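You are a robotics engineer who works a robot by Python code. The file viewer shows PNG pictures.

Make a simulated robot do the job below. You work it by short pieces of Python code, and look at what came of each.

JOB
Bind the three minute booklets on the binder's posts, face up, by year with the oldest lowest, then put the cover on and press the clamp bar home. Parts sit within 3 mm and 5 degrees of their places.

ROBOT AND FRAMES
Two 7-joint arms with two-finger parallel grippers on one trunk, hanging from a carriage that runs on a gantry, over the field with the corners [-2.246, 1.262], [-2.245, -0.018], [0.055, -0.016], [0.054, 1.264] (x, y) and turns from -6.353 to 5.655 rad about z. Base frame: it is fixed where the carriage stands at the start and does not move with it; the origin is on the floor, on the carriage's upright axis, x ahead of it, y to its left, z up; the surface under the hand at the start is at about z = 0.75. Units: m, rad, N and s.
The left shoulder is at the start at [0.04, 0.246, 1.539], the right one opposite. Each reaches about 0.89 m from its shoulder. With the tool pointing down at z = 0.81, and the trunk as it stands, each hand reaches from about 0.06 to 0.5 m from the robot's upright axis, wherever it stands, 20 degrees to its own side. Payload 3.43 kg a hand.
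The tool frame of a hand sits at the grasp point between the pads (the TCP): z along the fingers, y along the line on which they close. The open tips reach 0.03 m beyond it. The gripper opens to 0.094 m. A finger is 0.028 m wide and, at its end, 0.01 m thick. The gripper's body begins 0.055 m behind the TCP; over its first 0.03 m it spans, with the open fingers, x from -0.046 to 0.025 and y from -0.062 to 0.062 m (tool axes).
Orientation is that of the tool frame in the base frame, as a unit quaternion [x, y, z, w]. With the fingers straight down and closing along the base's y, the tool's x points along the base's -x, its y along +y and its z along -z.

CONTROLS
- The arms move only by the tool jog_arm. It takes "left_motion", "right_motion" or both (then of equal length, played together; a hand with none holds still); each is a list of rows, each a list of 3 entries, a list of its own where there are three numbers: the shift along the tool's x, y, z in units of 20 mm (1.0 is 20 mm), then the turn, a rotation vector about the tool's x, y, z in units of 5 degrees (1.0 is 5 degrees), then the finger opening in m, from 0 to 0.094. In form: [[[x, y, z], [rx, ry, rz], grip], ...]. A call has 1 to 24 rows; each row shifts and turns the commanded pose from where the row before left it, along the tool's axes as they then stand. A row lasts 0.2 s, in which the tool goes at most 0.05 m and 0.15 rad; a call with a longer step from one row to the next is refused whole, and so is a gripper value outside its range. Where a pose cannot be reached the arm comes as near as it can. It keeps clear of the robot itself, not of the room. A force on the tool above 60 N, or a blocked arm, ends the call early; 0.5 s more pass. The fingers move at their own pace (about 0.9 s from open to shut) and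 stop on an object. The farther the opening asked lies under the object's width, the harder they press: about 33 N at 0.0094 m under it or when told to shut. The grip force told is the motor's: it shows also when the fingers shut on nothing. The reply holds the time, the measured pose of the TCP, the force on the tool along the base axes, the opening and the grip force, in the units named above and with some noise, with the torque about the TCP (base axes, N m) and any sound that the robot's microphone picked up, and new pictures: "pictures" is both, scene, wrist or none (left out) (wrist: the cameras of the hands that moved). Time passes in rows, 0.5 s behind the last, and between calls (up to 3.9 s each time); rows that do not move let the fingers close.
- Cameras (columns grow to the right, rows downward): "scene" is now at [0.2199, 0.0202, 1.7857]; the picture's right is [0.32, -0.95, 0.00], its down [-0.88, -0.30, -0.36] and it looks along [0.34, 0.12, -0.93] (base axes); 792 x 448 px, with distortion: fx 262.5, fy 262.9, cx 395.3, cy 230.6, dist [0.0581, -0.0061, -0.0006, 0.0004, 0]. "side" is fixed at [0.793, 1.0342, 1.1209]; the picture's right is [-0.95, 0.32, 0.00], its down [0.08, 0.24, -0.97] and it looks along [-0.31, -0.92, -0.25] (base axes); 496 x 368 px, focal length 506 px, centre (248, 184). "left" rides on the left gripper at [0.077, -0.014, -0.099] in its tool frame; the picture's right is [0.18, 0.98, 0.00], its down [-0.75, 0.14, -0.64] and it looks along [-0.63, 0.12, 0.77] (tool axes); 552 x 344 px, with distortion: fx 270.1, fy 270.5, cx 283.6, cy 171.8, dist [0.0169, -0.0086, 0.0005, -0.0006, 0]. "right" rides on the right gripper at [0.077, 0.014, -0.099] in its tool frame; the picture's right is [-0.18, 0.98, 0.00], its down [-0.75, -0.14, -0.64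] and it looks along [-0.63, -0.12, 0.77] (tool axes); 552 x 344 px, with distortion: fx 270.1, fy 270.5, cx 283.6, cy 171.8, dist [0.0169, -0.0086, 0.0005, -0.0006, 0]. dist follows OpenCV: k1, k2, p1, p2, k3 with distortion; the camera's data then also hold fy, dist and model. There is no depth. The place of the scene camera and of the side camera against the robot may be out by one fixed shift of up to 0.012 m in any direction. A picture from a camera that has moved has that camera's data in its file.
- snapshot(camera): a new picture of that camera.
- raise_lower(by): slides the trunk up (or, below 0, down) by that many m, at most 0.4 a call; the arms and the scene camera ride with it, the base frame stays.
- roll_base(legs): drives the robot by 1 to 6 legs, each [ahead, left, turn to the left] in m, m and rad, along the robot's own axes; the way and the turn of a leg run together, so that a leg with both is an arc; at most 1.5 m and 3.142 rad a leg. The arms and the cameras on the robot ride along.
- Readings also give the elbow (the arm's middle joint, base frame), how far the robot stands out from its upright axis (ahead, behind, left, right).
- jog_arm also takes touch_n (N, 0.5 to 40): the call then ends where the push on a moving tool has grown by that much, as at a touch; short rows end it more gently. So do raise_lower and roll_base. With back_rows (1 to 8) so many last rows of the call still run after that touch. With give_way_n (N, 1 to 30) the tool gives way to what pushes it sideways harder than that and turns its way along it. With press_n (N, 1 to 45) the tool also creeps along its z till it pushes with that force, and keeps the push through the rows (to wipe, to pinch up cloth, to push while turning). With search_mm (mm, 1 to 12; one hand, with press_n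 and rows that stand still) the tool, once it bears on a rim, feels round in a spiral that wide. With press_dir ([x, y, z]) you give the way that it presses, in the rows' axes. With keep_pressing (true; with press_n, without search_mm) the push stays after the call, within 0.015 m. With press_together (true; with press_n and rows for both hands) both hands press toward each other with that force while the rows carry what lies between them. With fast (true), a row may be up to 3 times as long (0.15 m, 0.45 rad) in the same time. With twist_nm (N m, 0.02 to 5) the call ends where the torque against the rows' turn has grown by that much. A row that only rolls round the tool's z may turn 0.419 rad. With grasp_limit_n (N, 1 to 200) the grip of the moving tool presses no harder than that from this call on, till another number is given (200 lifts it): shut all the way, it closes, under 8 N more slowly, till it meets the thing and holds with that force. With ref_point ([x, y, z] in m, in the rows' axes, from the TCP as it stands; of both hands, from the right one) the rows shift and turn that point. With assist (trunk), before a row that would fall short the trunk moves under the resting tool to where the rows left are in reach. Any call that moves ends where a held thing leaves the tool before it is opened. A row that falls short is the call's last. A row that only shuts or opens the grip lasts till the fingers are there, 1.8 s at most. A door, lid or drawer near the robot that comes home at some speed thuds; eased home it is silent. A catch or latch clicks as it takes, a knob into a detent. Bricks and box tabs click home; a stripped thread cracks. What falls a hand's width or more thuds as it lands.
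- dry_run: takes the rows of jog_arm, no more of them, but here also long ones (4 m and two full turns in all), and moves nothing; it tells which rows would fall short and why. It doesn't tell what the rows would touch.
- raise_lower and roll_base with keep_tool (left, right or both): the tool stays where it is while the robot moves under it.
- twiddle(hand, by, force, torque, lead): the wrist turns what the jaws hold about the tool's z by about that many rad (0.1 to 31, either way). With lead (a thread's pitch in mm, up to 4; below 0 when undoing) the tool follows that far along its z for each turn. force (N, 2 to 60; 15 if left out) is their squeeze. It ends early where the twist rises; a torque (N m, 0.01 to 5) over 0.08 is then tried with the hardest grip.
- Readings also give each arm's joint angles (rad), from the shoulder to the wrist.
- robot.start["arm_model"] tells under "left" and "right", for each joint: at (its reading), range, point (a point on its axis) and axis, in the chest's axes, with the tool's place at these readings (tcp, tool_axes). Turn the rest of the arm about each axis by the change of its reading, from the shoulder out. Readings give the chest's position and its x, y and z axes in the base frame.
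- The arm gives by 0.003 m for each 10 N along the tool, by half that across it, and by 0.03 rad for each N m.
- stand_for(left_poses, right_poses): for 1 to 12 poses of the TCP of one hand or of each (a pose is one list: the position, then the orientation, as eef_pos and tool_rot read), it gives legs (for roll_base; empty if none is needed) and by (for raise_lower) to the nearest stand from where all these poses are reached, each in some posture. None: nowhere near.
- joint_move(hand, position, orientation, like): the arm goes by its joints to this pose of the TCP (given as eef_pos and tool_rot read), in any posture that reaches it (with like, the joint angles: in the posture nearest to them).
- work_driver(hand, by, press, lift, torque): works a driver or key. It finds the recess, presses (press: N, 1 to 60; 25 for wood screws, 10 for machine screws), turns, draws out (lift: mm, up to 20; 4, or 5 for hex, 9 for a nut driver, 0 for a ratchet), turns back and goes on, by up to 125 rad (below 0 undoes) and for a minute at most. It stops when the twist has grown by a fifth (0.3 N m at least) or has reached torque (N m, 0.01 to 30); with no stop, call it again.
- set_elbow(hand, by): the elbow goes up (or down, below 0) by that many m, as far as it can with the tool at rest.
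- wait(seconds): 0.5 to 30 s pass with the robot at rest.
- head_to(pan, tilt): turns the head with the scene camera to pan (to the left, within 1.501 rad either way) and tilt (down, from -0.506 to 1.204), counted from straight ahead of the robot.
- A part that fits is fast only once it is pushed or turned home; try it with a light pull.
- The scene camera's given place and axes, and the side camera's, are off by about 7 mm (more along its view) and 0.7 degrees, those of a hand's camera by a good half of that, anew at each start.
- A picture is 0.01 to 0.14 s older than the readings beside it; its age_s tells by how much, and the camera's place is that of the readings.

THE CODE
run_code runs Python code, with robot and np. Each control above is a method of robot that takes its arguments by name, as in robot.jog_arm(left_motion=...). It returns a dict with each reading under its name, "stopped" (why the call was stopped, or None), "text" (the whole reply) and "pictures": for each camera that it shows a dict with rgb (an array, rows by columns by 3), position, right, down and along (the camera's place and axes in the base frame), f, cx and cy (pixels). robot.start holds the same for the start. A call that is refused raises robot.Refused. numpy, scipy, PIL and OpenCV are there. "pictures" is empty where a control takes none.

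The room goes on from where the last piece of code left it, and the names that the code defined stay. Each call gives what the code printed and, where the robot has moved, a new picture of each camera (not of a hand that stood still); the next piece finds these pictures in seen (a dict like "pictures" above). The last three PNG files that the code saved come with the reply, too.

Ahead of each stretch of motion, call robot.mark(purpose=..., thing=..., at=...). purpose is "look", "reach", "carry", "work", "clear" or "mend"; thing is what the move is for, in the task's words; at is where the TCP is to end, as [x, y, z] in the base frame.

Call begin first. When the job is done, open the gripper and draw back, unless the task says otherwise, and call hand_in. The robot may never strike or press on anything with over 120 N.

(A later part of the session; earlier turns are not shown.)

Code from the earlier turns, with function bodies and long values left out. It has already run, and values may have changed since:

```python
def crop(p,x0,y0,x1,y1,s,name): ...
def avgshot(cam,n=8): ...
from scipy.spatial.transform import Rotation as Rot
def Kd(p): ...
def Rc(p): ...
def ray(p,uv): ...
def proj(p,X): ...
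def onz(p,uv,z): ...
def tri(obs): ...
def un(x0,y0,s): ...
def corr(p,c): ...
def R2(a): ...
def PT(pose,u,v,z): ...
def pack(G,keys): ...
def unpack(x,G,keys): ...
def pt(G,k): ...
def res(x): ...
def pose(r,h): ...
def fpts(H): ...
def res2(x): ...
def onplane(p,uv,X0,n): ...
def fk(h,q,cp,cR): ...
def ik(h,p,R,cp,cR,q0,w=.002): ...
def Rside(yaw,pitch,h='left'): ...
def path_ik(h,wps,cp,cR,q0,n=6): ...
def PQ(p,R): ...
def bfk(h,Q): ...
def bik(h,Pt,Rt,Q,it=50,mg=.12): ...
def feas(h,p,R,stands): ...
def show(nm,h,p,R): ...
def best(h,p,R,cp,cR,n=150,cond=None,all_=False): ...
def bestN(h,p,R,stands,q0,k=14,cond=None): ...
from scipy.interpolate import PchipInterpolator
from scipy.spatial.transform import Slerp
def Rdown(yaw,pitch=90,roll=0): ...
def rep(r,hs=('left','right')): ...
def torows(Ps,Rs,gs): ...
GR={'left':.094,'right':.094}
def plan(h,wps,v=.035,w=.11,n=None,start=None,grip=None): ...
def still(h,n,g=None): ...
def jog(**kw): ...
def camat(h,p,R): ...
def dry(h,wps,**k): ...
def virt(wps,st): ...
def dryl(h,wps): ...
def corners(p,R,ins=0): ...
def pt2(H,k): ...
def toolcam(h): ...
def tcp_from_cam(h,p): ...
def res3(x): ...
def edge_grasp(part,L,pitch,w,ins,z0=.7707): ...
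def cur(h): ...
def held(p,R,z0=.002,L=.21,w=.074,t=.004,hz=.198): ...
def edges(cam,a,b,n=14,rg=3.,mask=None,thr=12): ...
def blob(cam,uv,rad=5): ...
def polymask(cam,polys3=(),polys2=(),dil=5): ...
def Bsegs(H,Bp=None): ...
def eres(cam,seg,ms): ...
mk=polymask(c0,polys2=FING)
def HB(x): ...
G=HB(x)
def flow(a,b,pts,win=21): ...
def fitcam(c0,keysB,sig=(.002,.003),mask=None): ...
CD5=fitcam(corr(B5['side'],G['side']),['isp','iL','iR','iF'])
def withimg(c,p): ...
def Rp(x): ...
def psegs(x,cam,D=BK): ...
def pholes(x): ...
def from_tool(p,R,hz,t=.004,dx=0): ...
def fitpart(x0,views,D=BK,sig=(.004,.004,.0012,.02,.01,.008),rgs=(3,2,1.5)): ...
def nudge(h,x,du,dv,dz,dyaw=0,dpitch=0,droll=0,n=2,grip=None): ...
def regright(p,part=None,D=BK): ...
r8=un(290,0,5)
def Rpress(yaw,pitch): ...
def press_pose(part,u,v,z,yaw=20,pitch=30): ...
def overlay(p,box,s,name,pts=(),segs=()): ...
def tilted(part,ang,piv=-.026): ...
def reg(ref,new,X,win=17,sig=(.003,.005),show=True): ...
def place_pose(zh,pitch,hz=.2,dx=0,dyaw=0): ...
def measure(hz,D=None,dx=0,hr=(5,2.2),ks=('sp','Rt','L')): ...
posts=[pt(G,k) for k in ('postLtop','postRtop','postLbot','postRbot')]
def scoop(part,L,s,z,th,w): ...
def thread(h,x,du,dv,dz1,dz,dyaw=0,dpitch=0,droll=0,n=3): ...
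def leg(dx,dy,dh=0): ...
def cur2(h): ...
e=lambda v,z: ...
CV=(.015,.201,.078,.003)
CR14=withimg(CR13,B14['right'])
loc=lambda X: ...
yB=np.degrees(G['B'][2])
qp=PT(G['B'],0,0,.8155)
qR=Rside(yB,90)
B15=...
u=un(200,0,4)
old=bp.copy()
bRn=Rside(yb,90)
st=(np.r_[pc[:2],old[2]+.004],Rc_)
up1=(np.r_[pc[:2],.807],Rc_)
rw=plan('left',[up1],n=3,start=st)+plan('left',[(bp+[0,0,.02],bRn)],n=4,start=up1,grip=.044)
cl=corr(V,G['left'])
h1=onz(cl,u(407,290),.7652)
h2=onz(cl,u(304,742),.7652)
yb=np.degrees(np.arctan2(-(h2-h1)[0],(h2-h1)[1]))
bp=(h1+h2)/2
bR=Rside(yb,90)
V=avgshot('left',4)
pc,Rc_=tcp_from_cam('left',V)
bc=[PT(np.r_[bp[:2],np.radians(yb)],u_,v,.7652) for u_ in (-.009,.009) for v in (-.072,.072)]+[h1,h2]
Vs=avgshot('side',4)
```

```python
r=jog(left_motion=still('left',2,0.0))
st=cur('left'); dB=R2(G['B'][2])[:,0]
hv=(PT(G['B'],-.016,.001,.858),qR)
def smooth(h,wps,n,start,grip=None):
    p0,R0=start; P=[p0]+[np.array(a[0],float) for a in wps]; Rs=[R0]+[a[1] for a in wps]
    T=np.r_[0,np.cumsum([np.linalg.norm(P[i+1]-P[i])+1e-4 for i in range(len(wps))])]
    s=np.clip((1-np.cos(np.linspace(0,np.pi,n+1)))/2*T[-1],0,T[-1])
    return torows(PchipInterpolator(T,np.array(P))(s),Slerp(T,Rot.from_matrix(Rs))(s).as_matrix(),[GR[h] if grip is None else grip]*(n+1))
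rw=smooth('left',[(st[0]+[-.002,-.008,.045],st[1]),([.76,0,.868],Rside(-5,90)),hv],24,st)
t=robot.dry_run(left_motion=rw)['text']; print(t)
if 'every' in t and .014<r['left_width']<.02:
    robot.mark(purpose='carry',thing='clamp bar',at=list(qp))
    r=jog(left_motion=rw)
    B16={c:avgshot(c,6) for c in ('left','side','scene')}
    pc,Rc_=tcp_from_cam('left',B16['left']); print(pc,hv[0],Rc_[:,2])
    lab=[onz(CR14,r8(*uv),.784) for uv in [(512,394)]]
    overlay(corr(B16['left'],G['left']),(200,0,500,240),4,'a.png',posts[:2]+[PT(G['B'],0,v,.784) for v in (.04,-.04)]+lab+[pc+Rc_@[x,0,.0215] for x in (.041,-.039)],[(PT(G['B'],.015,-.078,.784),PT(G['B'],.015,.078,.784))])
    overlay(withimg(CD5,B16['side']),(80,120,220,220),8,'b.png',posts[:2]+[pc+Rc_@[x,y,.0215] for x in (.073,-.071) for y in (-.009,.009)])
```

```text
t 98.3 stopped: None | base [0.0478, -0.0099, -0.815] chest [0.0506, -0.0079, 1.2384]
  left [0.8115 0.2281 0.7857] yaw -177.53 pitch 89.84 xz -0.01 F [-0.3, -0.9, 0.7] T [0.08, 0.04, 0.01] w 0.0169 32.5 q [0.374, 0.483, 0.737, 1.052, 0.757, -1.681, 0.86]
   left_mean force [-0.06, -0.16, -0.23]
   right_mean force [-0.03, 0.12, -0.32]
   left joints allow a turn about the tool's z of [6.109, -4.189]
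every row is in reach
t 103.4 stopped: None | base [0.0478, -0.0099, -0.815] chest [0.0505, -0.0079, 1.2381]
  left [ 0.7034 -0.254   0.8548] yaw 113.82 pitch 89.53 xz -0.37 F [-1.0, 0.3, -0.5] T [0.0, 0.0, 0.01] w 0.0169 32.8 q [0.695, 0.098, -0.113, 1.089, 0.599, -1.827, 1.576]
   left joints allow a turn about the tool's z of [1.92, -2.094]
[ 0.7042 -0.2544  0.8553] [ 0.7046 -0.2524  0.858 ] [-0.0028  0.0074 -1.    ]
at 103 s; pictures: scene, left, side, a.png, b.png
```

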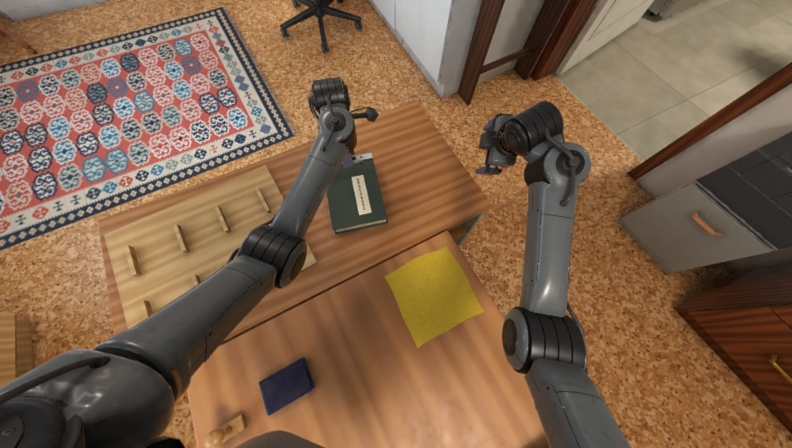

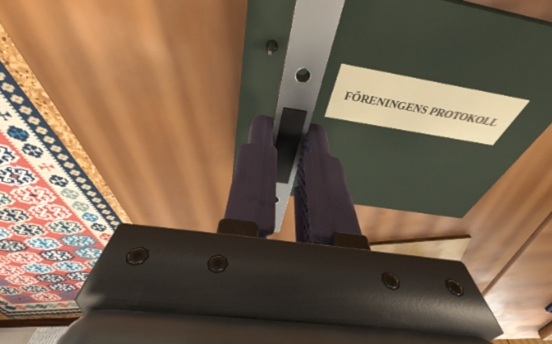

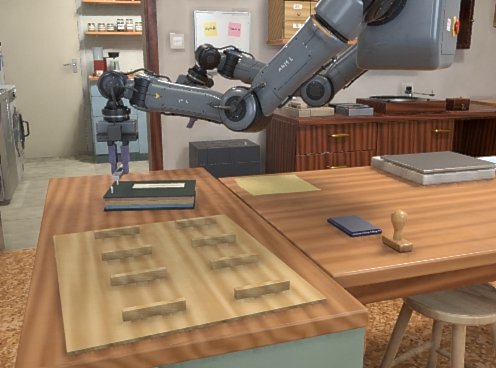

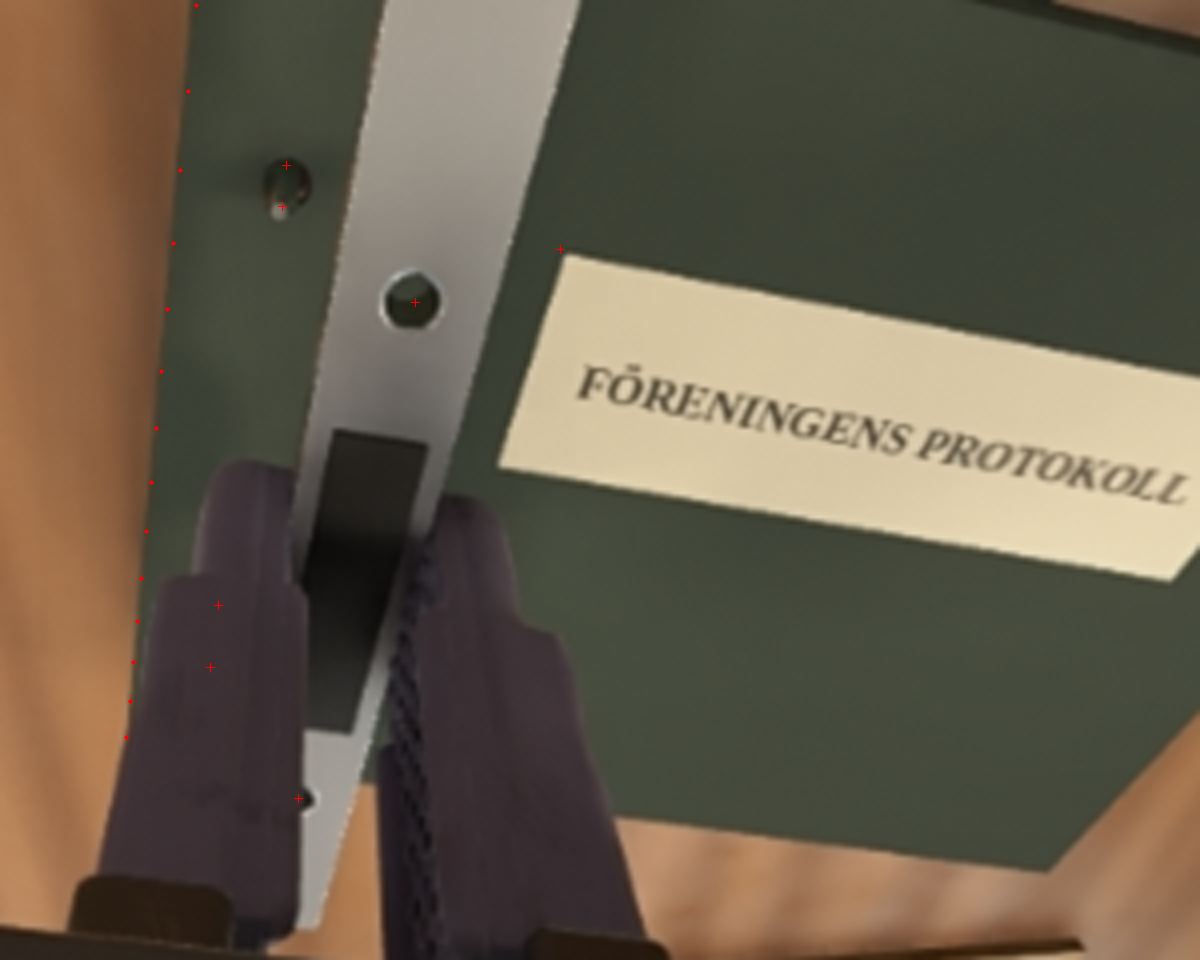

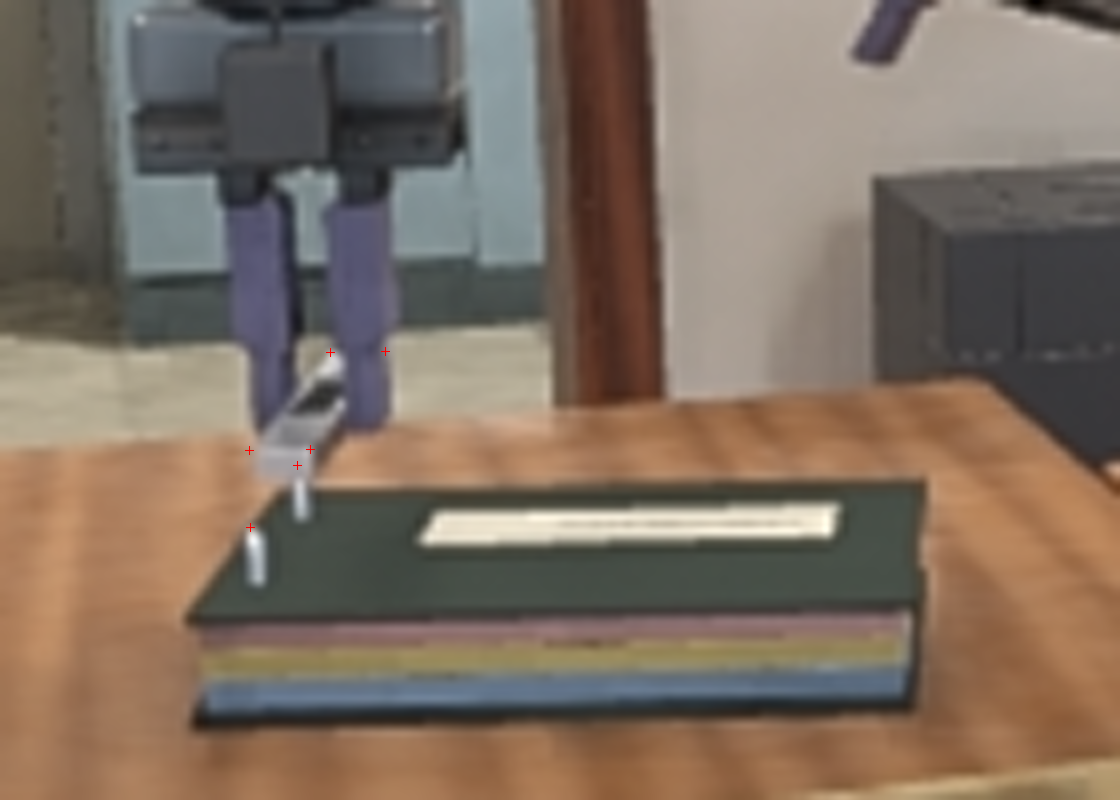

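```python
CL16=corr(B16['left'],G['left']); u=un(200,0,4)
LM=[[(292,0),(348,0),(315,122),(330,125),(372,240),(552,260),(552,344),(0,344),(100,222),(218,218),(236,145),(252,112),(273,113)]]
mkl=polymask(CL16,polys2=LM,dil=4)
xc0=np.r_[G['B'][:2],.784,G['B'][2],0,0]
xcr=fitpart(xc0,[(CR14,['sp','R','L','F1'],0,mk,.7)],CV,sig=(.004,.004,.001,.02,.003,.003))
xcl=fitpart(xcr,[(CL16,['sp','R','L','F1','F2'],0,mkl,.7)],CV,sig=(.004,.004,.001,.02,.003,.003),rgs=(5,3,2))
tipR=onz(CL16,u(279,214),xcl[2]+.0185); baseR=onz(CL16,u(287,184),xcl[2])
Lb=lambda X:R2(G['B'][2]).T@(X-[*G['B'][:2],0])
print('post tip',Lb(tipR),'cover hole',Lb(baseR),'cover hole by right cam',Lb(onz(CR14,r8(273,359),.784)),Lb(onz(CR14,r8(263,690),.784)))
tc=corr(toolcam('left'),G['left'])
for z in (.020,.0215,.023): a=onplane(tc,u(412,299),[0,0,z],[0,0,1]); b=onplane(tc,u(296,799),[0,0,z],[0,0,1]); print(a,b,np.linalg.norm(a-b))
```

```text
sp 12 0.09 0.24    R 7 -0.04 0.54    L 5 -0.42 0.25
rel binder u,v mm 0.11 0.01  ztop 0.7869  yaw 0.05 pitch 0.05 roll 0.04 sd [0.5936 0.5101 1.0813 3.7534]
    sp 6 0.21 0.39    R 2 0.49 0.19    L 5 -0.57 0.29    F1 12 0.09 0.10
rel binder u,v mm 0.44 -2.19  ztop 0.7877  yaw -0.35 pitch 0.04 roll 0.12 sd [0.2362 0.7654 0.6119 5.1379]
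post tip [ 0.0002 -0.0399  0.8062] cover hole [-0.0005 -0.0386  0.7877] cover hole by right cam [ 0.0006 -0.0377  0.784 ] [0.0003 0.0439 0.784 ]
[ 0.0417 -0.0006  0.02  ] [-0.0378 -0.0004  0.02  ] 0.07950129726871161
[ 0.0412 -0.0004  0.0215] [-0.0393 -0.0002  0.0215] 0.08050648154307175
[ 0.0407 -0.0002  0.023 ] [-0.0408 -0.      0.023 ] 0.08151166581743191
at 103 s; pictures: none, as the robot has not moved
```

```python
bin_=np.array([.0014,-.0004,.031]); qR=Rside(yB-.1,90)
tgt=PT(G['B'],.0001,.0006,.808)-qR@bin_
r=jog(left_motion=smooth('left',[(tgt,qR)],6,(pc,Rc_))+still('left',2),touch_n=5)
Xl=[onz(CL16,u(*uv),.787) for uv in [(567,254),(498,466),(1172,582),(620,388),(760,415),(900,440),(1040,465),(1150,485),(1048,872)]]+[onz(CL16,(529,100),.787)]
def barstate():
    V=avgshot('left',6); c=reg(CL16,corr(V,G['left']),Xl,win=15,sig=(.002,.003))
    R=Rc(c)@Rc(tc).T; p=c['position']-R@tc['position']
    hs=[Lb(p+R@[x,-.0004,.031]) for x in (.0414,-.0386)]; print('hole bottoms',hs,'z axis',R2(G['B'][2]).T@R[:,2],'tcp read',tcp_from_cam('left',V)[0])
    overlay(c,(200,0,500,240),4,'a.png',[onz(CL16,u(279,214),.8035)]+Xl)
    overlay(avgshot('side',6),(80,140,220,220),9,'b.png')
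    return p,R,V
p,R,V=barstate()
```

```text
t 105.2 stopped: None | base [0.0478, -0.0099, -0.815] chest [0.0506, -0.0079, 1.238]
  left [ 0.7213 -0.2543  0.8396] yaw -115.83 pitch 89.74 xz 0.25 F [0.0, -0.2, 0.0] T [-0.01, 0.01, 0.03] w 0.0169 33.0 q [0.733, 0.075, -0.044, 0.979, 0.565, -1.735, 1.548]
   left_mean force [-0.27, -0.24, -1.09]
   right_mean force [0.1, 0.08, 0.11]
   left joints allow a turn about the tool's z of [6.283, -2.443]
reg 9 [-0.     -0.0006  0.0005 -0.0012  0.0013 -0.0001] [-0.02 -0.1   0.02  0.01 -0.11  0.08 -0.05  0.01  0.03 -0.02  0.02  0.02  0.03 -0.   -0.07  0.07  0.28 -0.08]
hole bottoms [array([ 0.0008, -0.0398,  0.8083]), array([0.001 , 0.0402, 0.808 ])] z axis [-0.001  -0.0033 -1.    ] tcp read [ 0.7209 -0.256   0.8398]
at 105 s; pictures: scene, left, side, a.png, b.png
```

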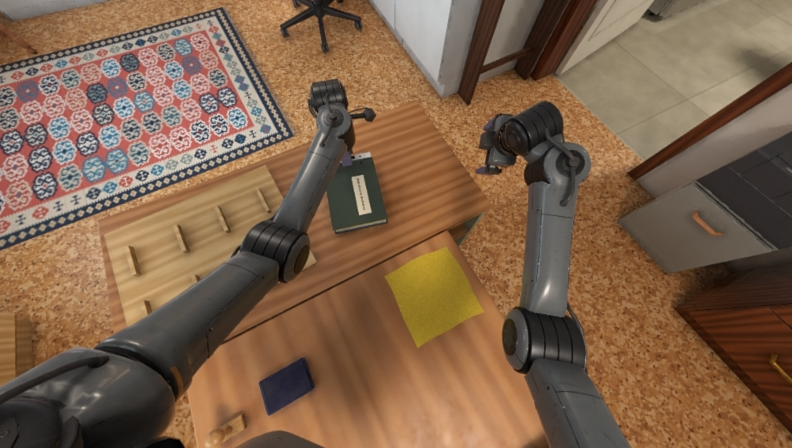

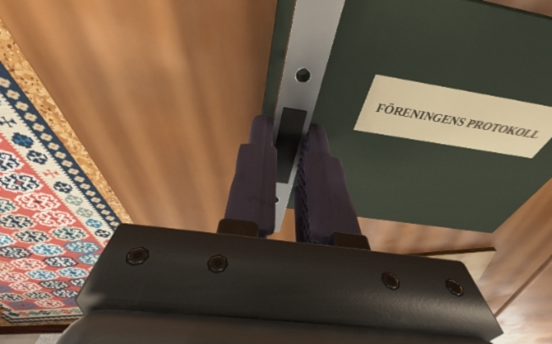

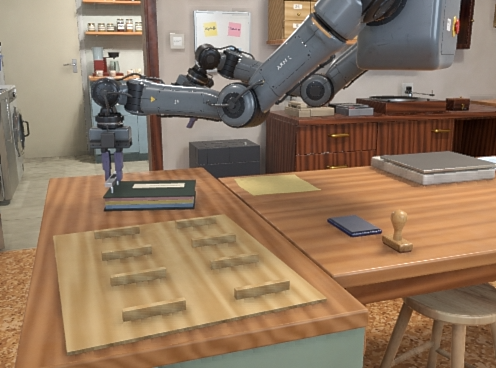

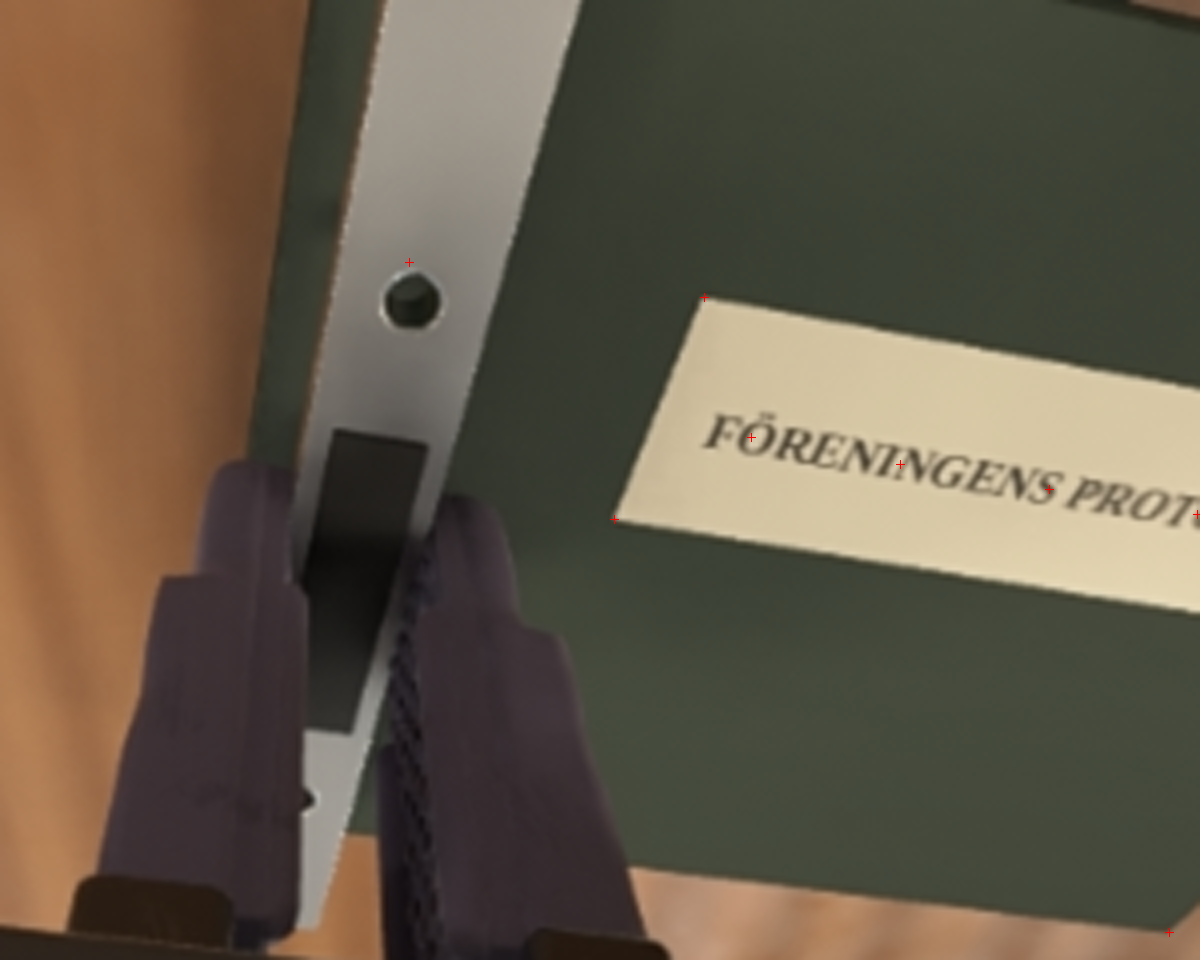

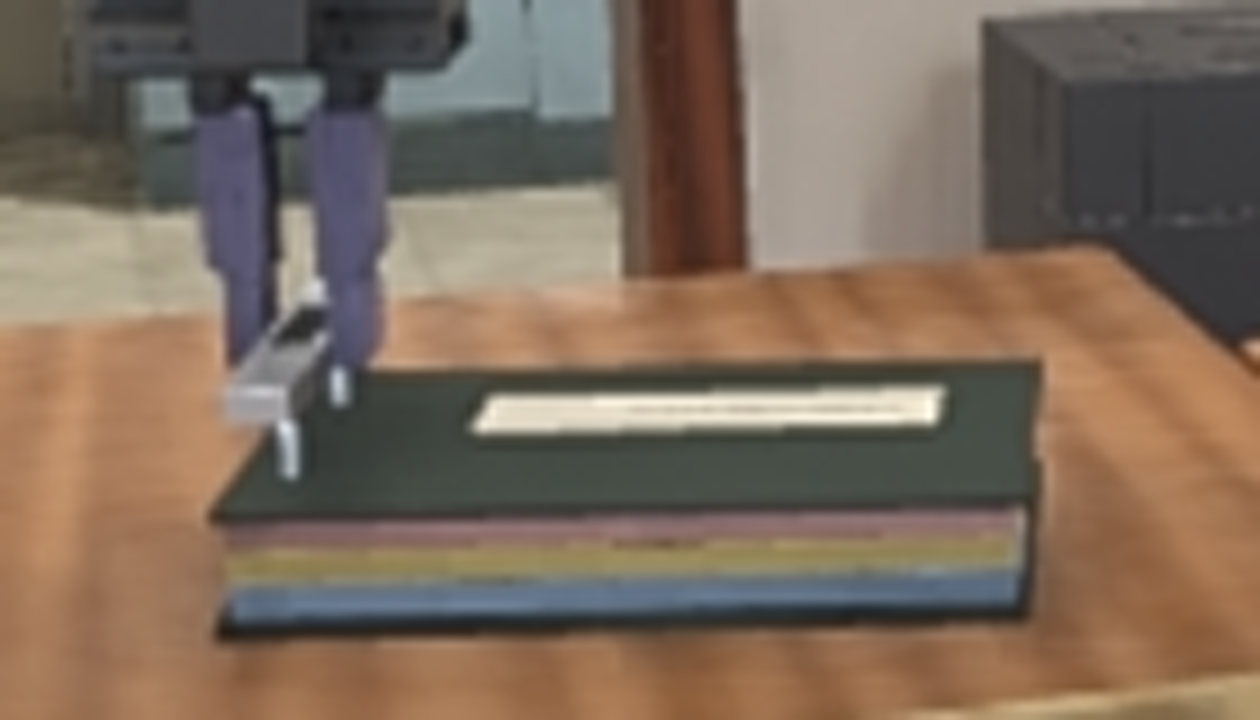

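```python
Rb=R2(G['B'][2]); p1=p+Rb@[-.0007,.0005,-.003]; p2=p1-[0,0,.018]
r=jog(left_motion=plan('left',[(p1,R)],n=1,start=(p,R))+plan('left',[(p2,R)],n=8,start=(p1,R))+still('left',2),touch_n=6)
p,R,V=barstate()
```

```text
t 107.6 stopped: None | base [0.0478, -0.0099, -0.815] chest [0.0507, -0.0079, 1.2381]
  left [ 0.7203 -0.2547  0.8194] yaw -115.83 pitch 89.74 xz 0.25 F [-0.2, 0.9, 1.9] T [0.02, -0.01, 0.02] w 0.0169 33.2 q [0.726, 0.058, -0.014, 0.935, 0.559, -1.677, 1.543]
   left_mean force [-0.57, -0.03, 2.07]
   right_mean force [-0.08, -0.19, 0.08]
   left joints allow a turn about the tool's z of [6.283, -2.269]
reg 9 [ 0.0004 -0.0009 -0.0001 -0.0013  0.0008  0.0006] [ 0.06 -0.09 -0.04  0.08  4.09  0.65  0.04 -0.01  0.04  0.01 -0.07  0.01 -0.13 -0.06 -0.21 -0.06  0.04 -0.06]
hole bottoms [array([ 0.0004, -0.0392,  0.7886]), array([0.0006, 0.0408, 0.7883])] z axis [-0.0009 -0.0032 -1.    ] tcp read [ 0.721  -0.2547  0.8199]
at 108 s; pictures: scene, left, side, a.png, b.png
```

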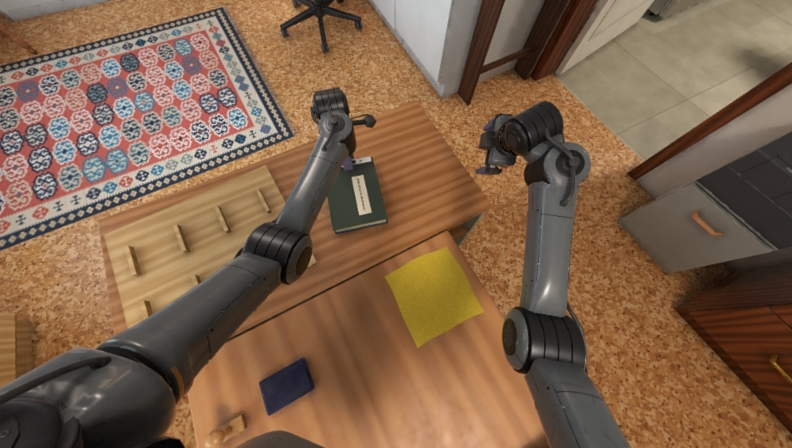

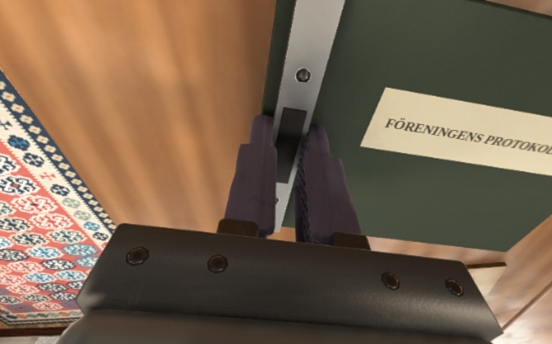

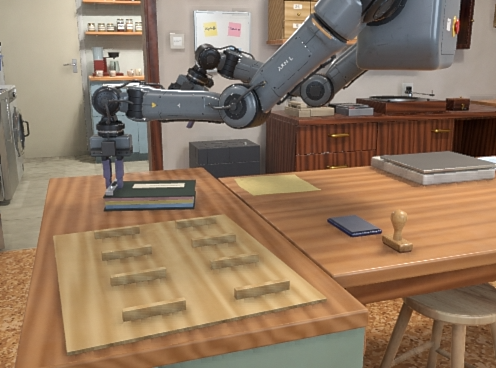

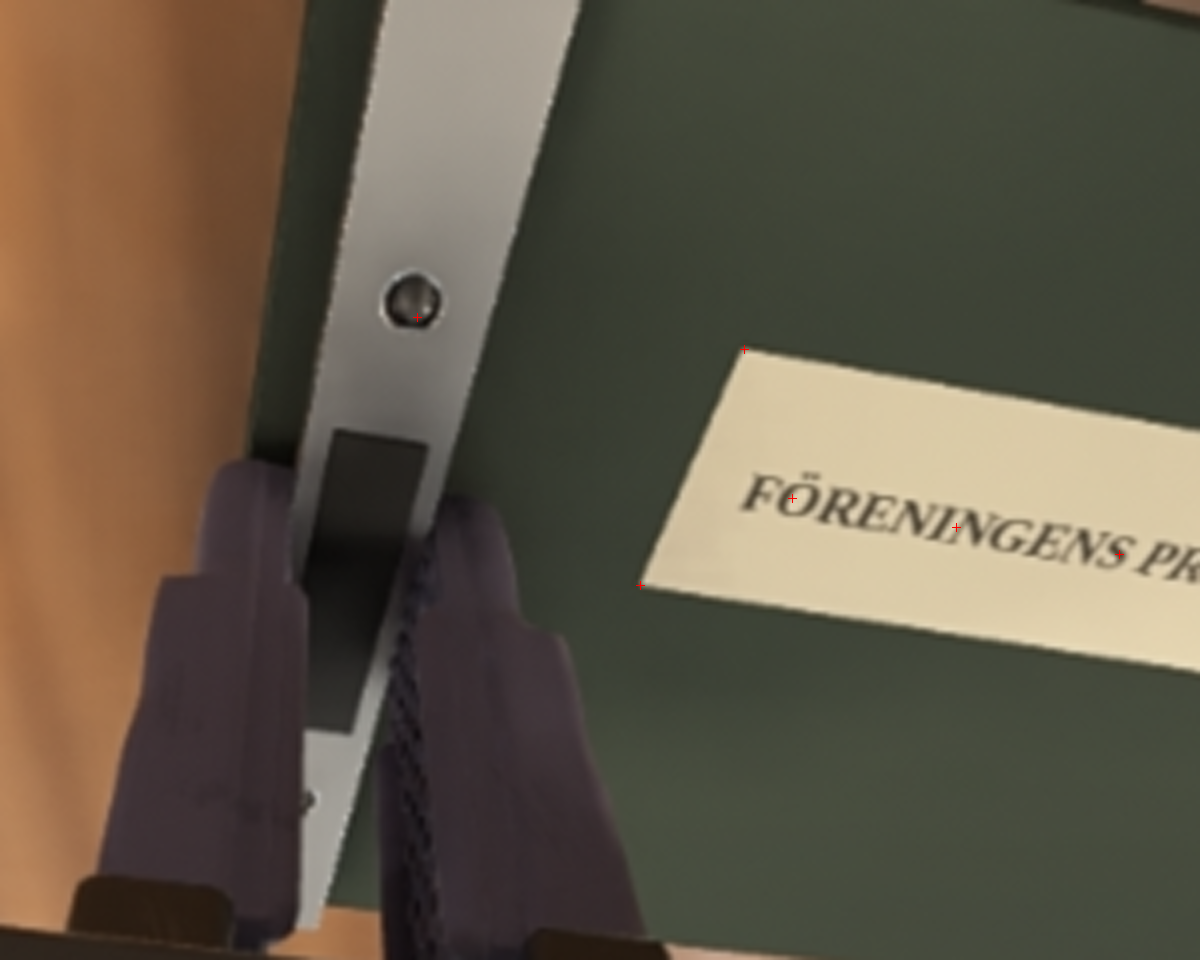

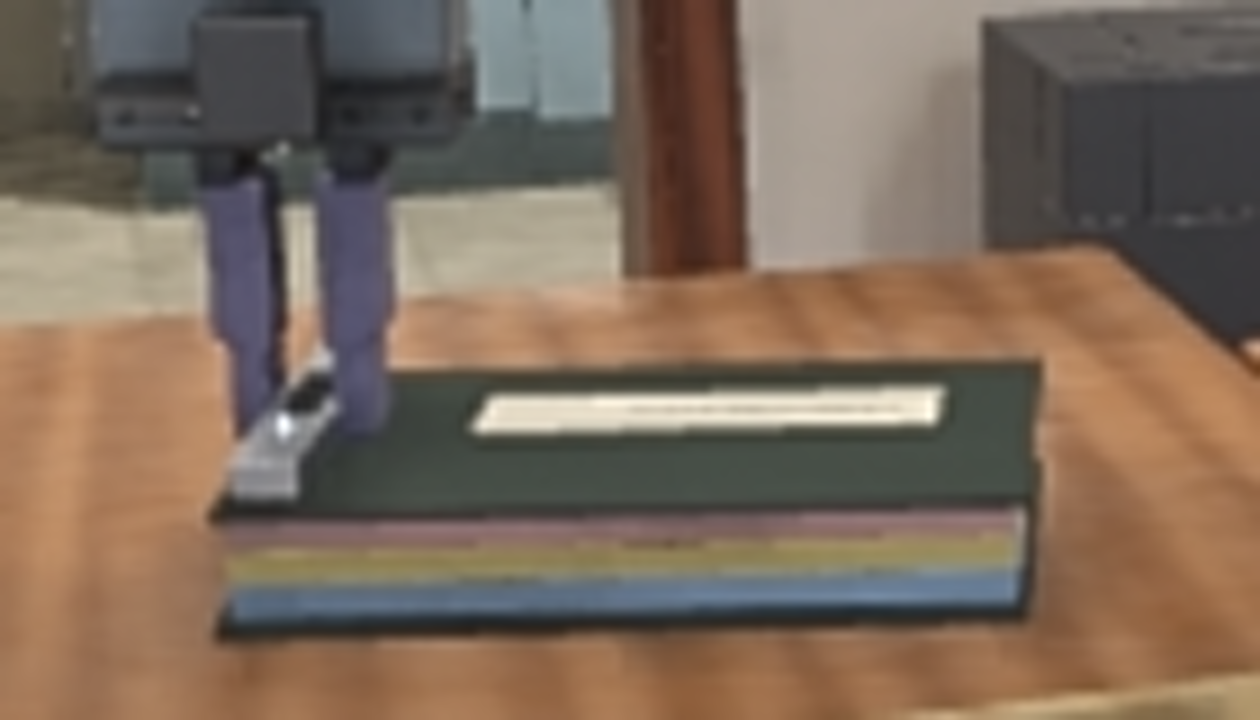

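```python
robot.mark(purpose='work',thing='clamp bar (press home)',at=list(p-[0,0,.002]))
Xl=Xl[:2]+Xl[3:9]
Vbefore=V
r=jog(left_motion=still('left',7),press_n=30)
print(r['text'])
p,R,V=barstate(); print('slip px',flow(Vbefore,V,[(303,75),(295,109)],13))
```

```text
t 109.2 stopped: None | base [0.0478, -0.0099, -0.815] chest [0.0522, -0.0073, 1.2382]
  left [ 0.7198 -0.2545  0.8179] yaw -160.91 pitch 89.64 xz 0.20 F [-12.2, 7.6, 28.3] T [0.2, 0.29, 0.0] w 0.0171 32.6 q [0.735, 0.056, -0.01, 0.918, 0.557, -1.674, 1.541]
   left_mean force [-9.61, 6.67, 25.05]
   right_mean force [0.09, -0.07, 0.06]
   left joints allow a turn about the tool's z of [6.283, -2.269]
   heard snap
time_s: 109.2
left_eef_pos: [0.7198, -0.2545, 0.8179]
left_tool_rot: [-0.609, 0.793, 0.001, -0.003]
left_contact_force: [-12.2, 7.6, 28.3]
left_mean force: [-9.61, 6.67, 25.05]
left_ft_torque: [0.2, 0.29, 0.0]
left_width: 0.0171
left_gripper_force: 32.6
left_joint angles: [0.735, 0.056, -0.01, 0.918, 0.557, -1.674, 1.541]
left_elbow: [0.4391, -0.0374, 1.0068]
right_eef_pos: [0.4907, -0.5556, 0.9435]
right_tool_rot: [-0.45, 0.856, -0.201, 0.157]
right_contact_force: [-0.2, 0.6, -0.5]
right_mean force: [0.09, -0.07, 0.06]
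right_ft_torque: [0.03, 0.0, -0.02]
right_width: 0.0942
right_gripper_force: 0.1
right_joint angles: [0.749, -0.127, -0.127, 1.183, -0.63, -1.401, -0.956]
right_elbow: [0.1052, -0.3576, 1.0141]
left joints allow a turn about the tool's z of: [6.283, -2.269]
trunk travel left (down, up): [-0.391, 0.39]
robot x, y, heading: [0.0478, -0.0099, -0.815]
stands out: [0.764, 0.094, 0.371, 0.31]
chest position: [0.0522, -0.0073, 1.2382]
chest axes: [[0.6873, -0.7264, -0.0001], [0.7264, 0.6873, 0.0006], [-0.0004, -0.0005, 1.0]]
head pan, tilt: [0.325, 1.201]
heard: snap
reg 8 [ 0.0022  0.0001 -0.0011 -0.001  -0.0006 -0.0006] [ 0.04 -0.07 -0.07  0.05  0.03  0.01  0.02  0.04  0.03  0.04 -0.02 -0.06 -0.07 -0.03  0.03  0.02]
hole bottoms [array([ 0.0001, -0.0395,  0.7874]), array([0.0002, 0.0405, 0.7872])] z axis [-0.0077 -0.0024 -1.    ] tcp read [ 0.7224 -0.2552  0.8173]
slip px [[ 4.8502  2.2759  0.2934]
 [-0.2906 -0.0249  0.9995]]
at 109 s; pictures: scene, side, a.png, b.png
```

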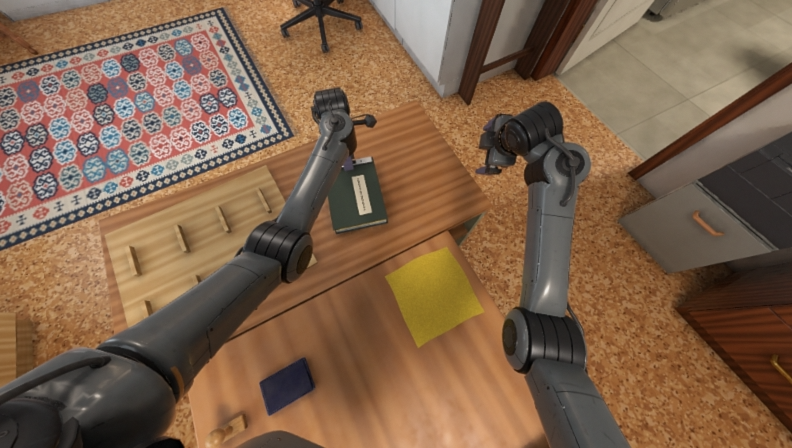

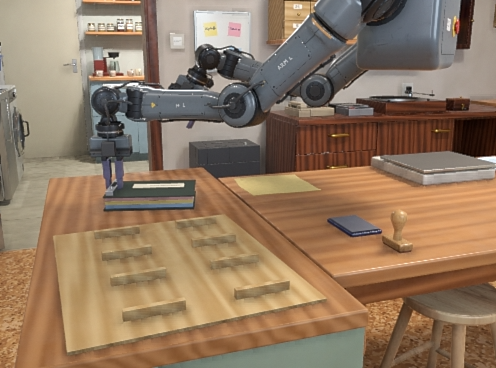

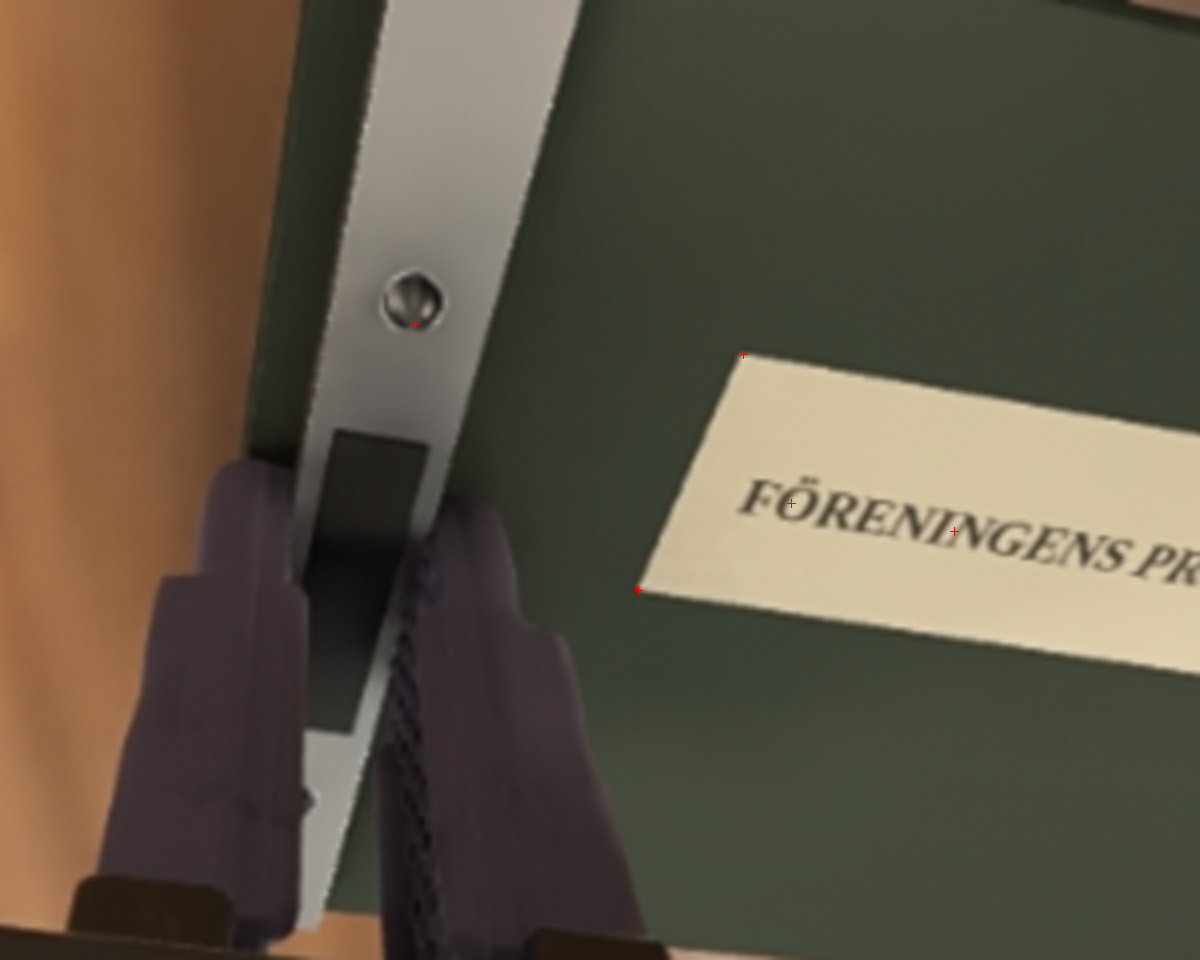

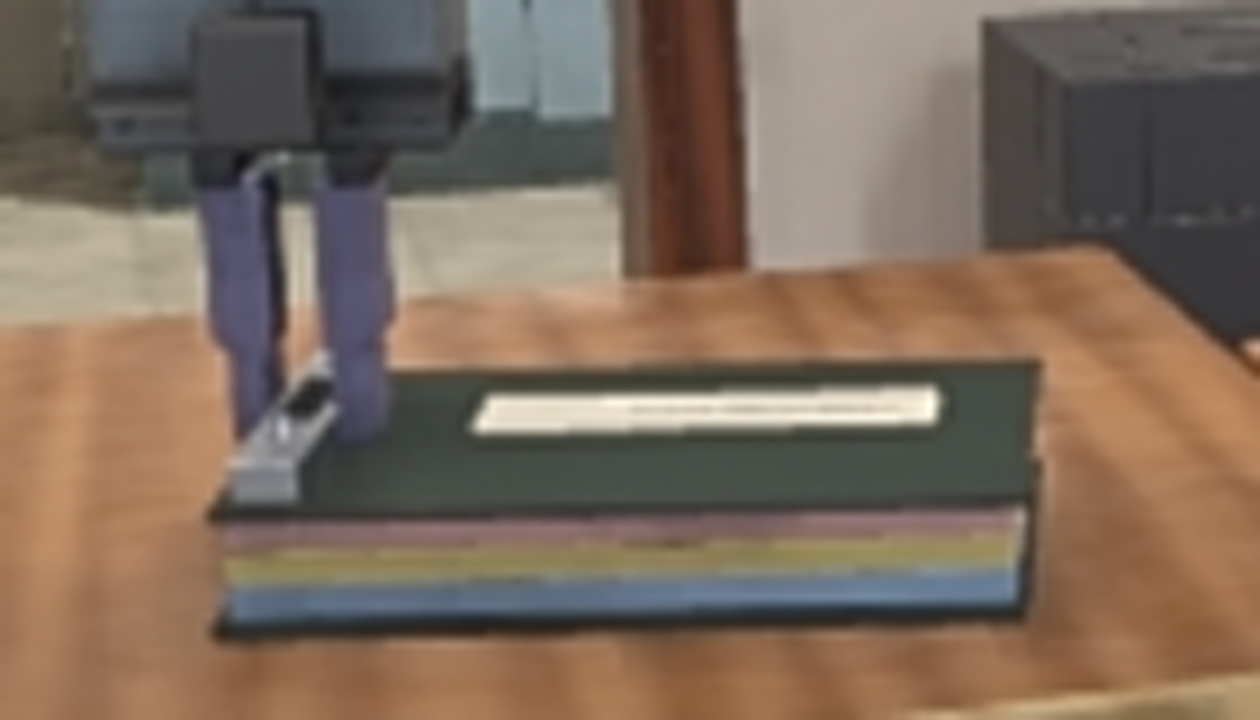

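```python
Vpress=V
sn=robot.snapshot(camera='left'); print({k:v for k,v in sn.items() if k.startswith('left')})
robot.mark(purpose='work',thing='clamp bar (light pull)',at=[.7203,-.2547,.821])
r=rep(robot.wait(seconds=0.5),['left'])
fz=r.get('left_mean force',r['left_contact_force'])[2]
dz=max(fz,0)*.00025+.002; print('fz',fz,'dz',dz)
a,Ra=cur('left')
r=jog(left_motion=plan('left',[(a+[0,0,dz],Ra)],n=4,start=(a,Ra))+still('left',3))
p,R,V=barstate()
```

```text
{}
t 109.7 stopped: None | base [0.0478, -0.0099, -0.815] chest [0.0522, -0.0073, 1.2382]
  left [ 0.72   -0.2546  0.8179] yaw -160.91 pitch 89.64 xz 0.20 F [-9.4, 7.7, 29.0] T [0.21, 0.27, 0.02] w 0.0171 33.0 q [0.735, 0.056, -0.01, 0.918, 0.557, -1.674, 1.541]
   left_mean force [-10.28, 8.03, 28.52]
   right_mean force [0.22, 0.33, 0.05]
fz 28.52 dz 0.00913
t 111.2 stopped: None | base [0.0478, -0.0099, -0.815] chest [0.052, -0.0078, 1.2381]
  left [ 0.72   -0.2547  0.818 ] yaw -168.96 pitch 89.74 xz 0.11 F [-1.7, 1.4, 6.9] T [0.09, 0.15, 0.0] w 0.0171 32.5 q [0.733, 0.056, -0.012, 0.92, 0.56, -1.674, 1.539]
   left_mean force [-1.86, 1.45, 6.82]
   right_mean force [-0.34, 0.19, 0.01]
   left joints allow a turn about the tool's z of [6.283, -2.269]
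reg 8 [ 0.001  -0.0007 -0.0001 -0.0025 -0.     -0.0014] [ 0.04  0.03 -0.04  0.06  0.04 -0.02 -0.   -0.01  0.01 -0.01 -0.01 -0.08 -0.05 -0.04  0.02  0.1 ]
hole bottoms [array([ 0.0001, -0.0396,  0.7876]), array([0.0003, 0.0404, 0.7875])] z axis [-0.0048 -0.0013 -1.    ] tcp read [ 0.7213 -0.2554  0.8188]
at 111 s; pictures: scene, side, a.png, b.png
```

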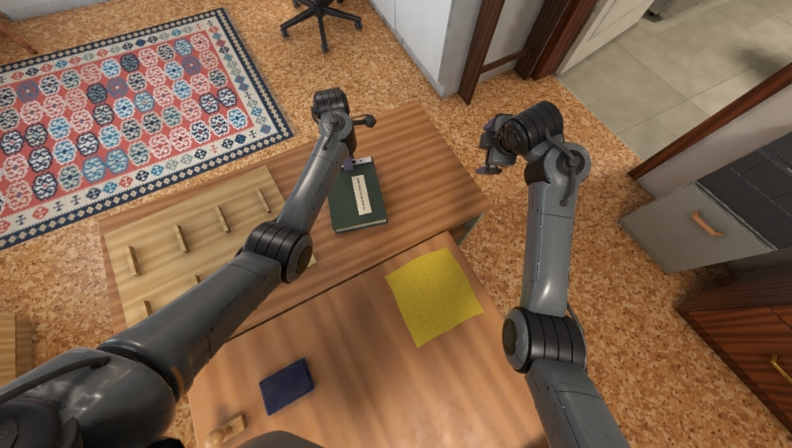

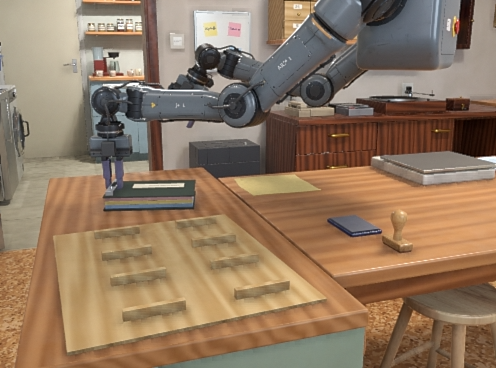

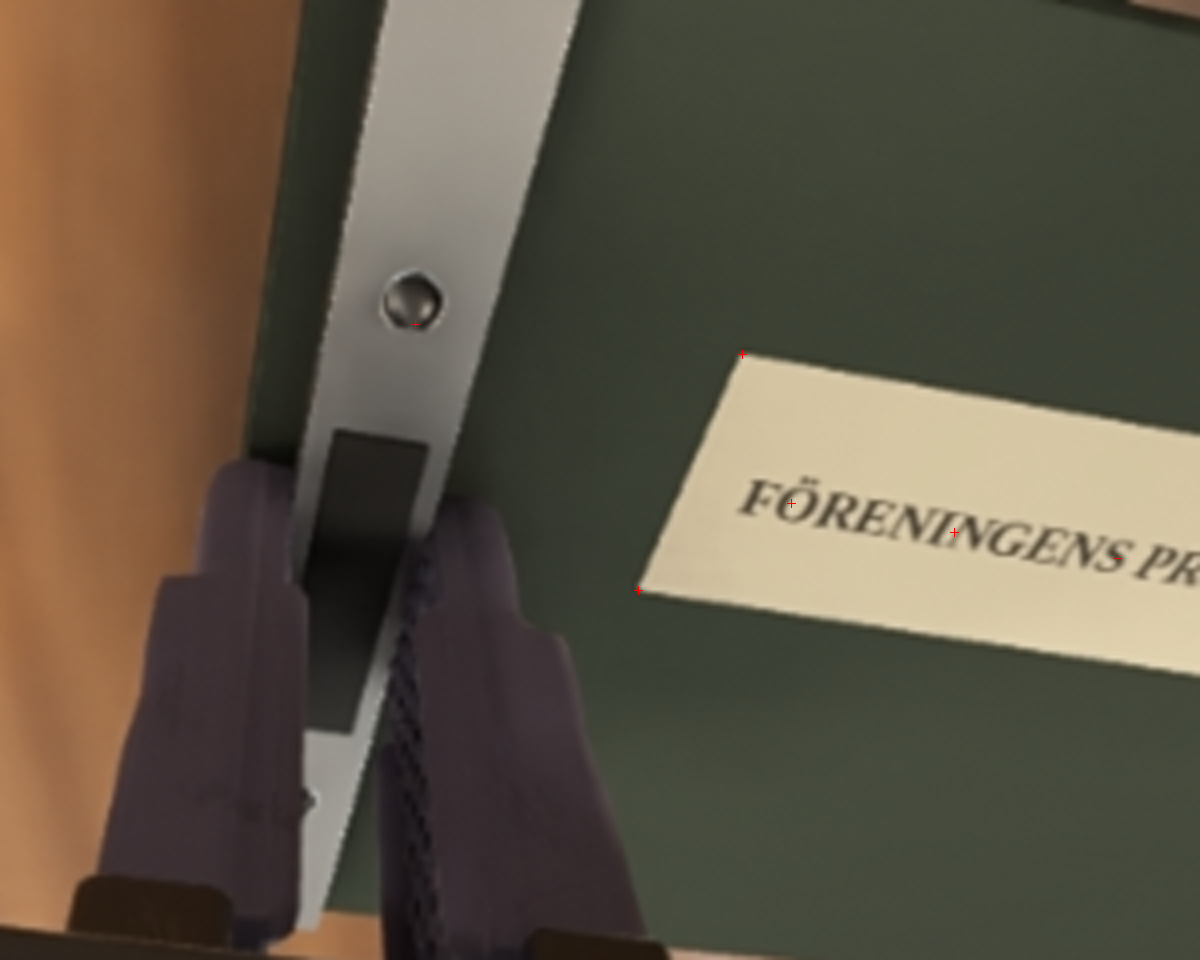

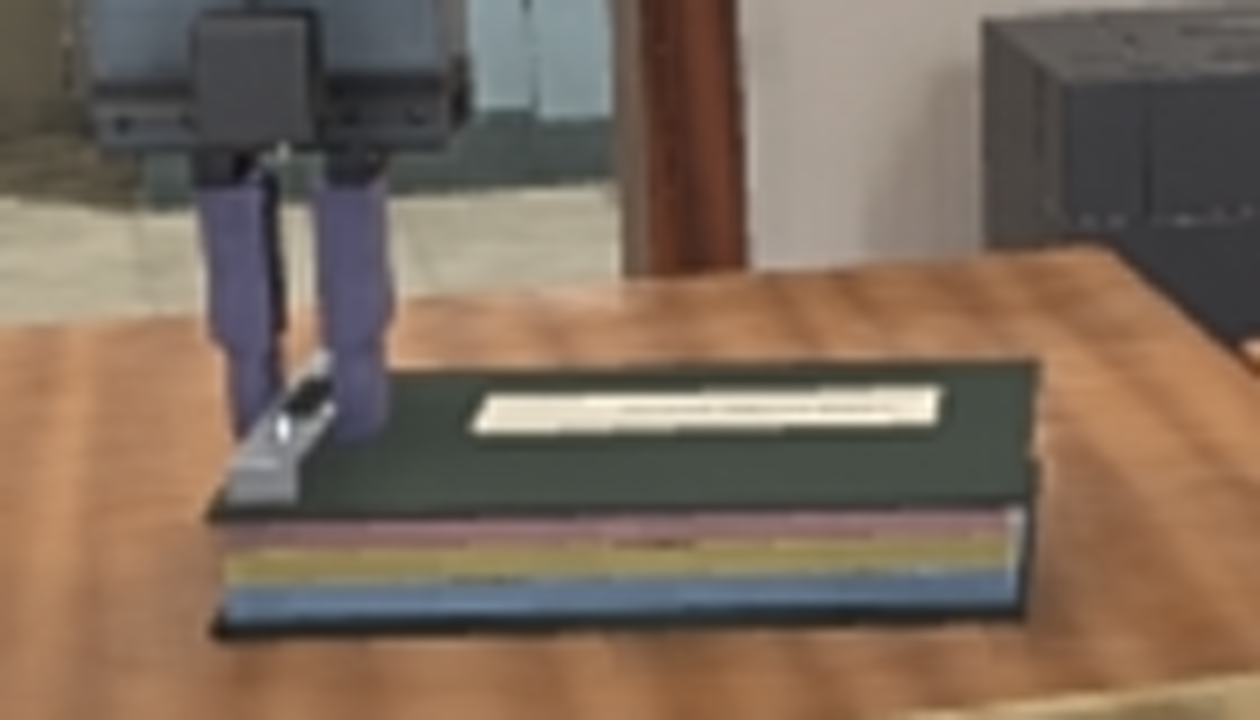

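```python
a,Ra=cur('left')
r=jog(left_motion=plan('left',[(a+[0,0,.005],Ra)],n=3,start=(a,Ra))+still('left',4))
p,R,V=barstate(); print('label shift px',flow(Vpress,V,[(386,88),(359,147),(295,109)],15))
```

```text
t 113.0 stopped: None | base [0.0478, -0.0099, -0.815] chest [0.0511, -0.0071, 1.2389]
  left [ 0.7191 -0.2553  0.819 ] yaw -142.40 pitch 89.89 xz 0.09 F [1.3, -1.3, -5.8] T [-0.02, 0.0, 0.2] w 0.0171 33.1 q [0.728, 0.058, -0.016, 0.932, 0.564, -1.677, 1.538]
   left_mean force [0.94, -1.07, -4.29]
   right_mean force [-0.17, 0.01, -0.15]
   left joints allow a turn about the tool's z of [6.283, -2.269]
reg 8 [ 0.0013 -0.0019  0.     -0.0035  0.0008  0.0022] [ 0.01 -0.02  0.03 -0.03  0.02 -0.01 -0.02  0.   -0.01  0.01 -0.03 -0.04 -0.03  0.02  0.05  0.08]
hole bottoms [array([ 0.0002, -0.0397,  0.7878]), array([0.0004, 0.0403, 0.7877])] z axis [-0.0031 -0.001  -1.    ] tcp read [ 0.7218 -0.2547  0.8197]
label shift px [[-0.0158  0.004   0.9999]
 [-0.0262  0.0312  0.9998]
 [ 0.2264  0.0829  0.9997]]
at 113 s; pictures: scene, side, a.png, b.png
```

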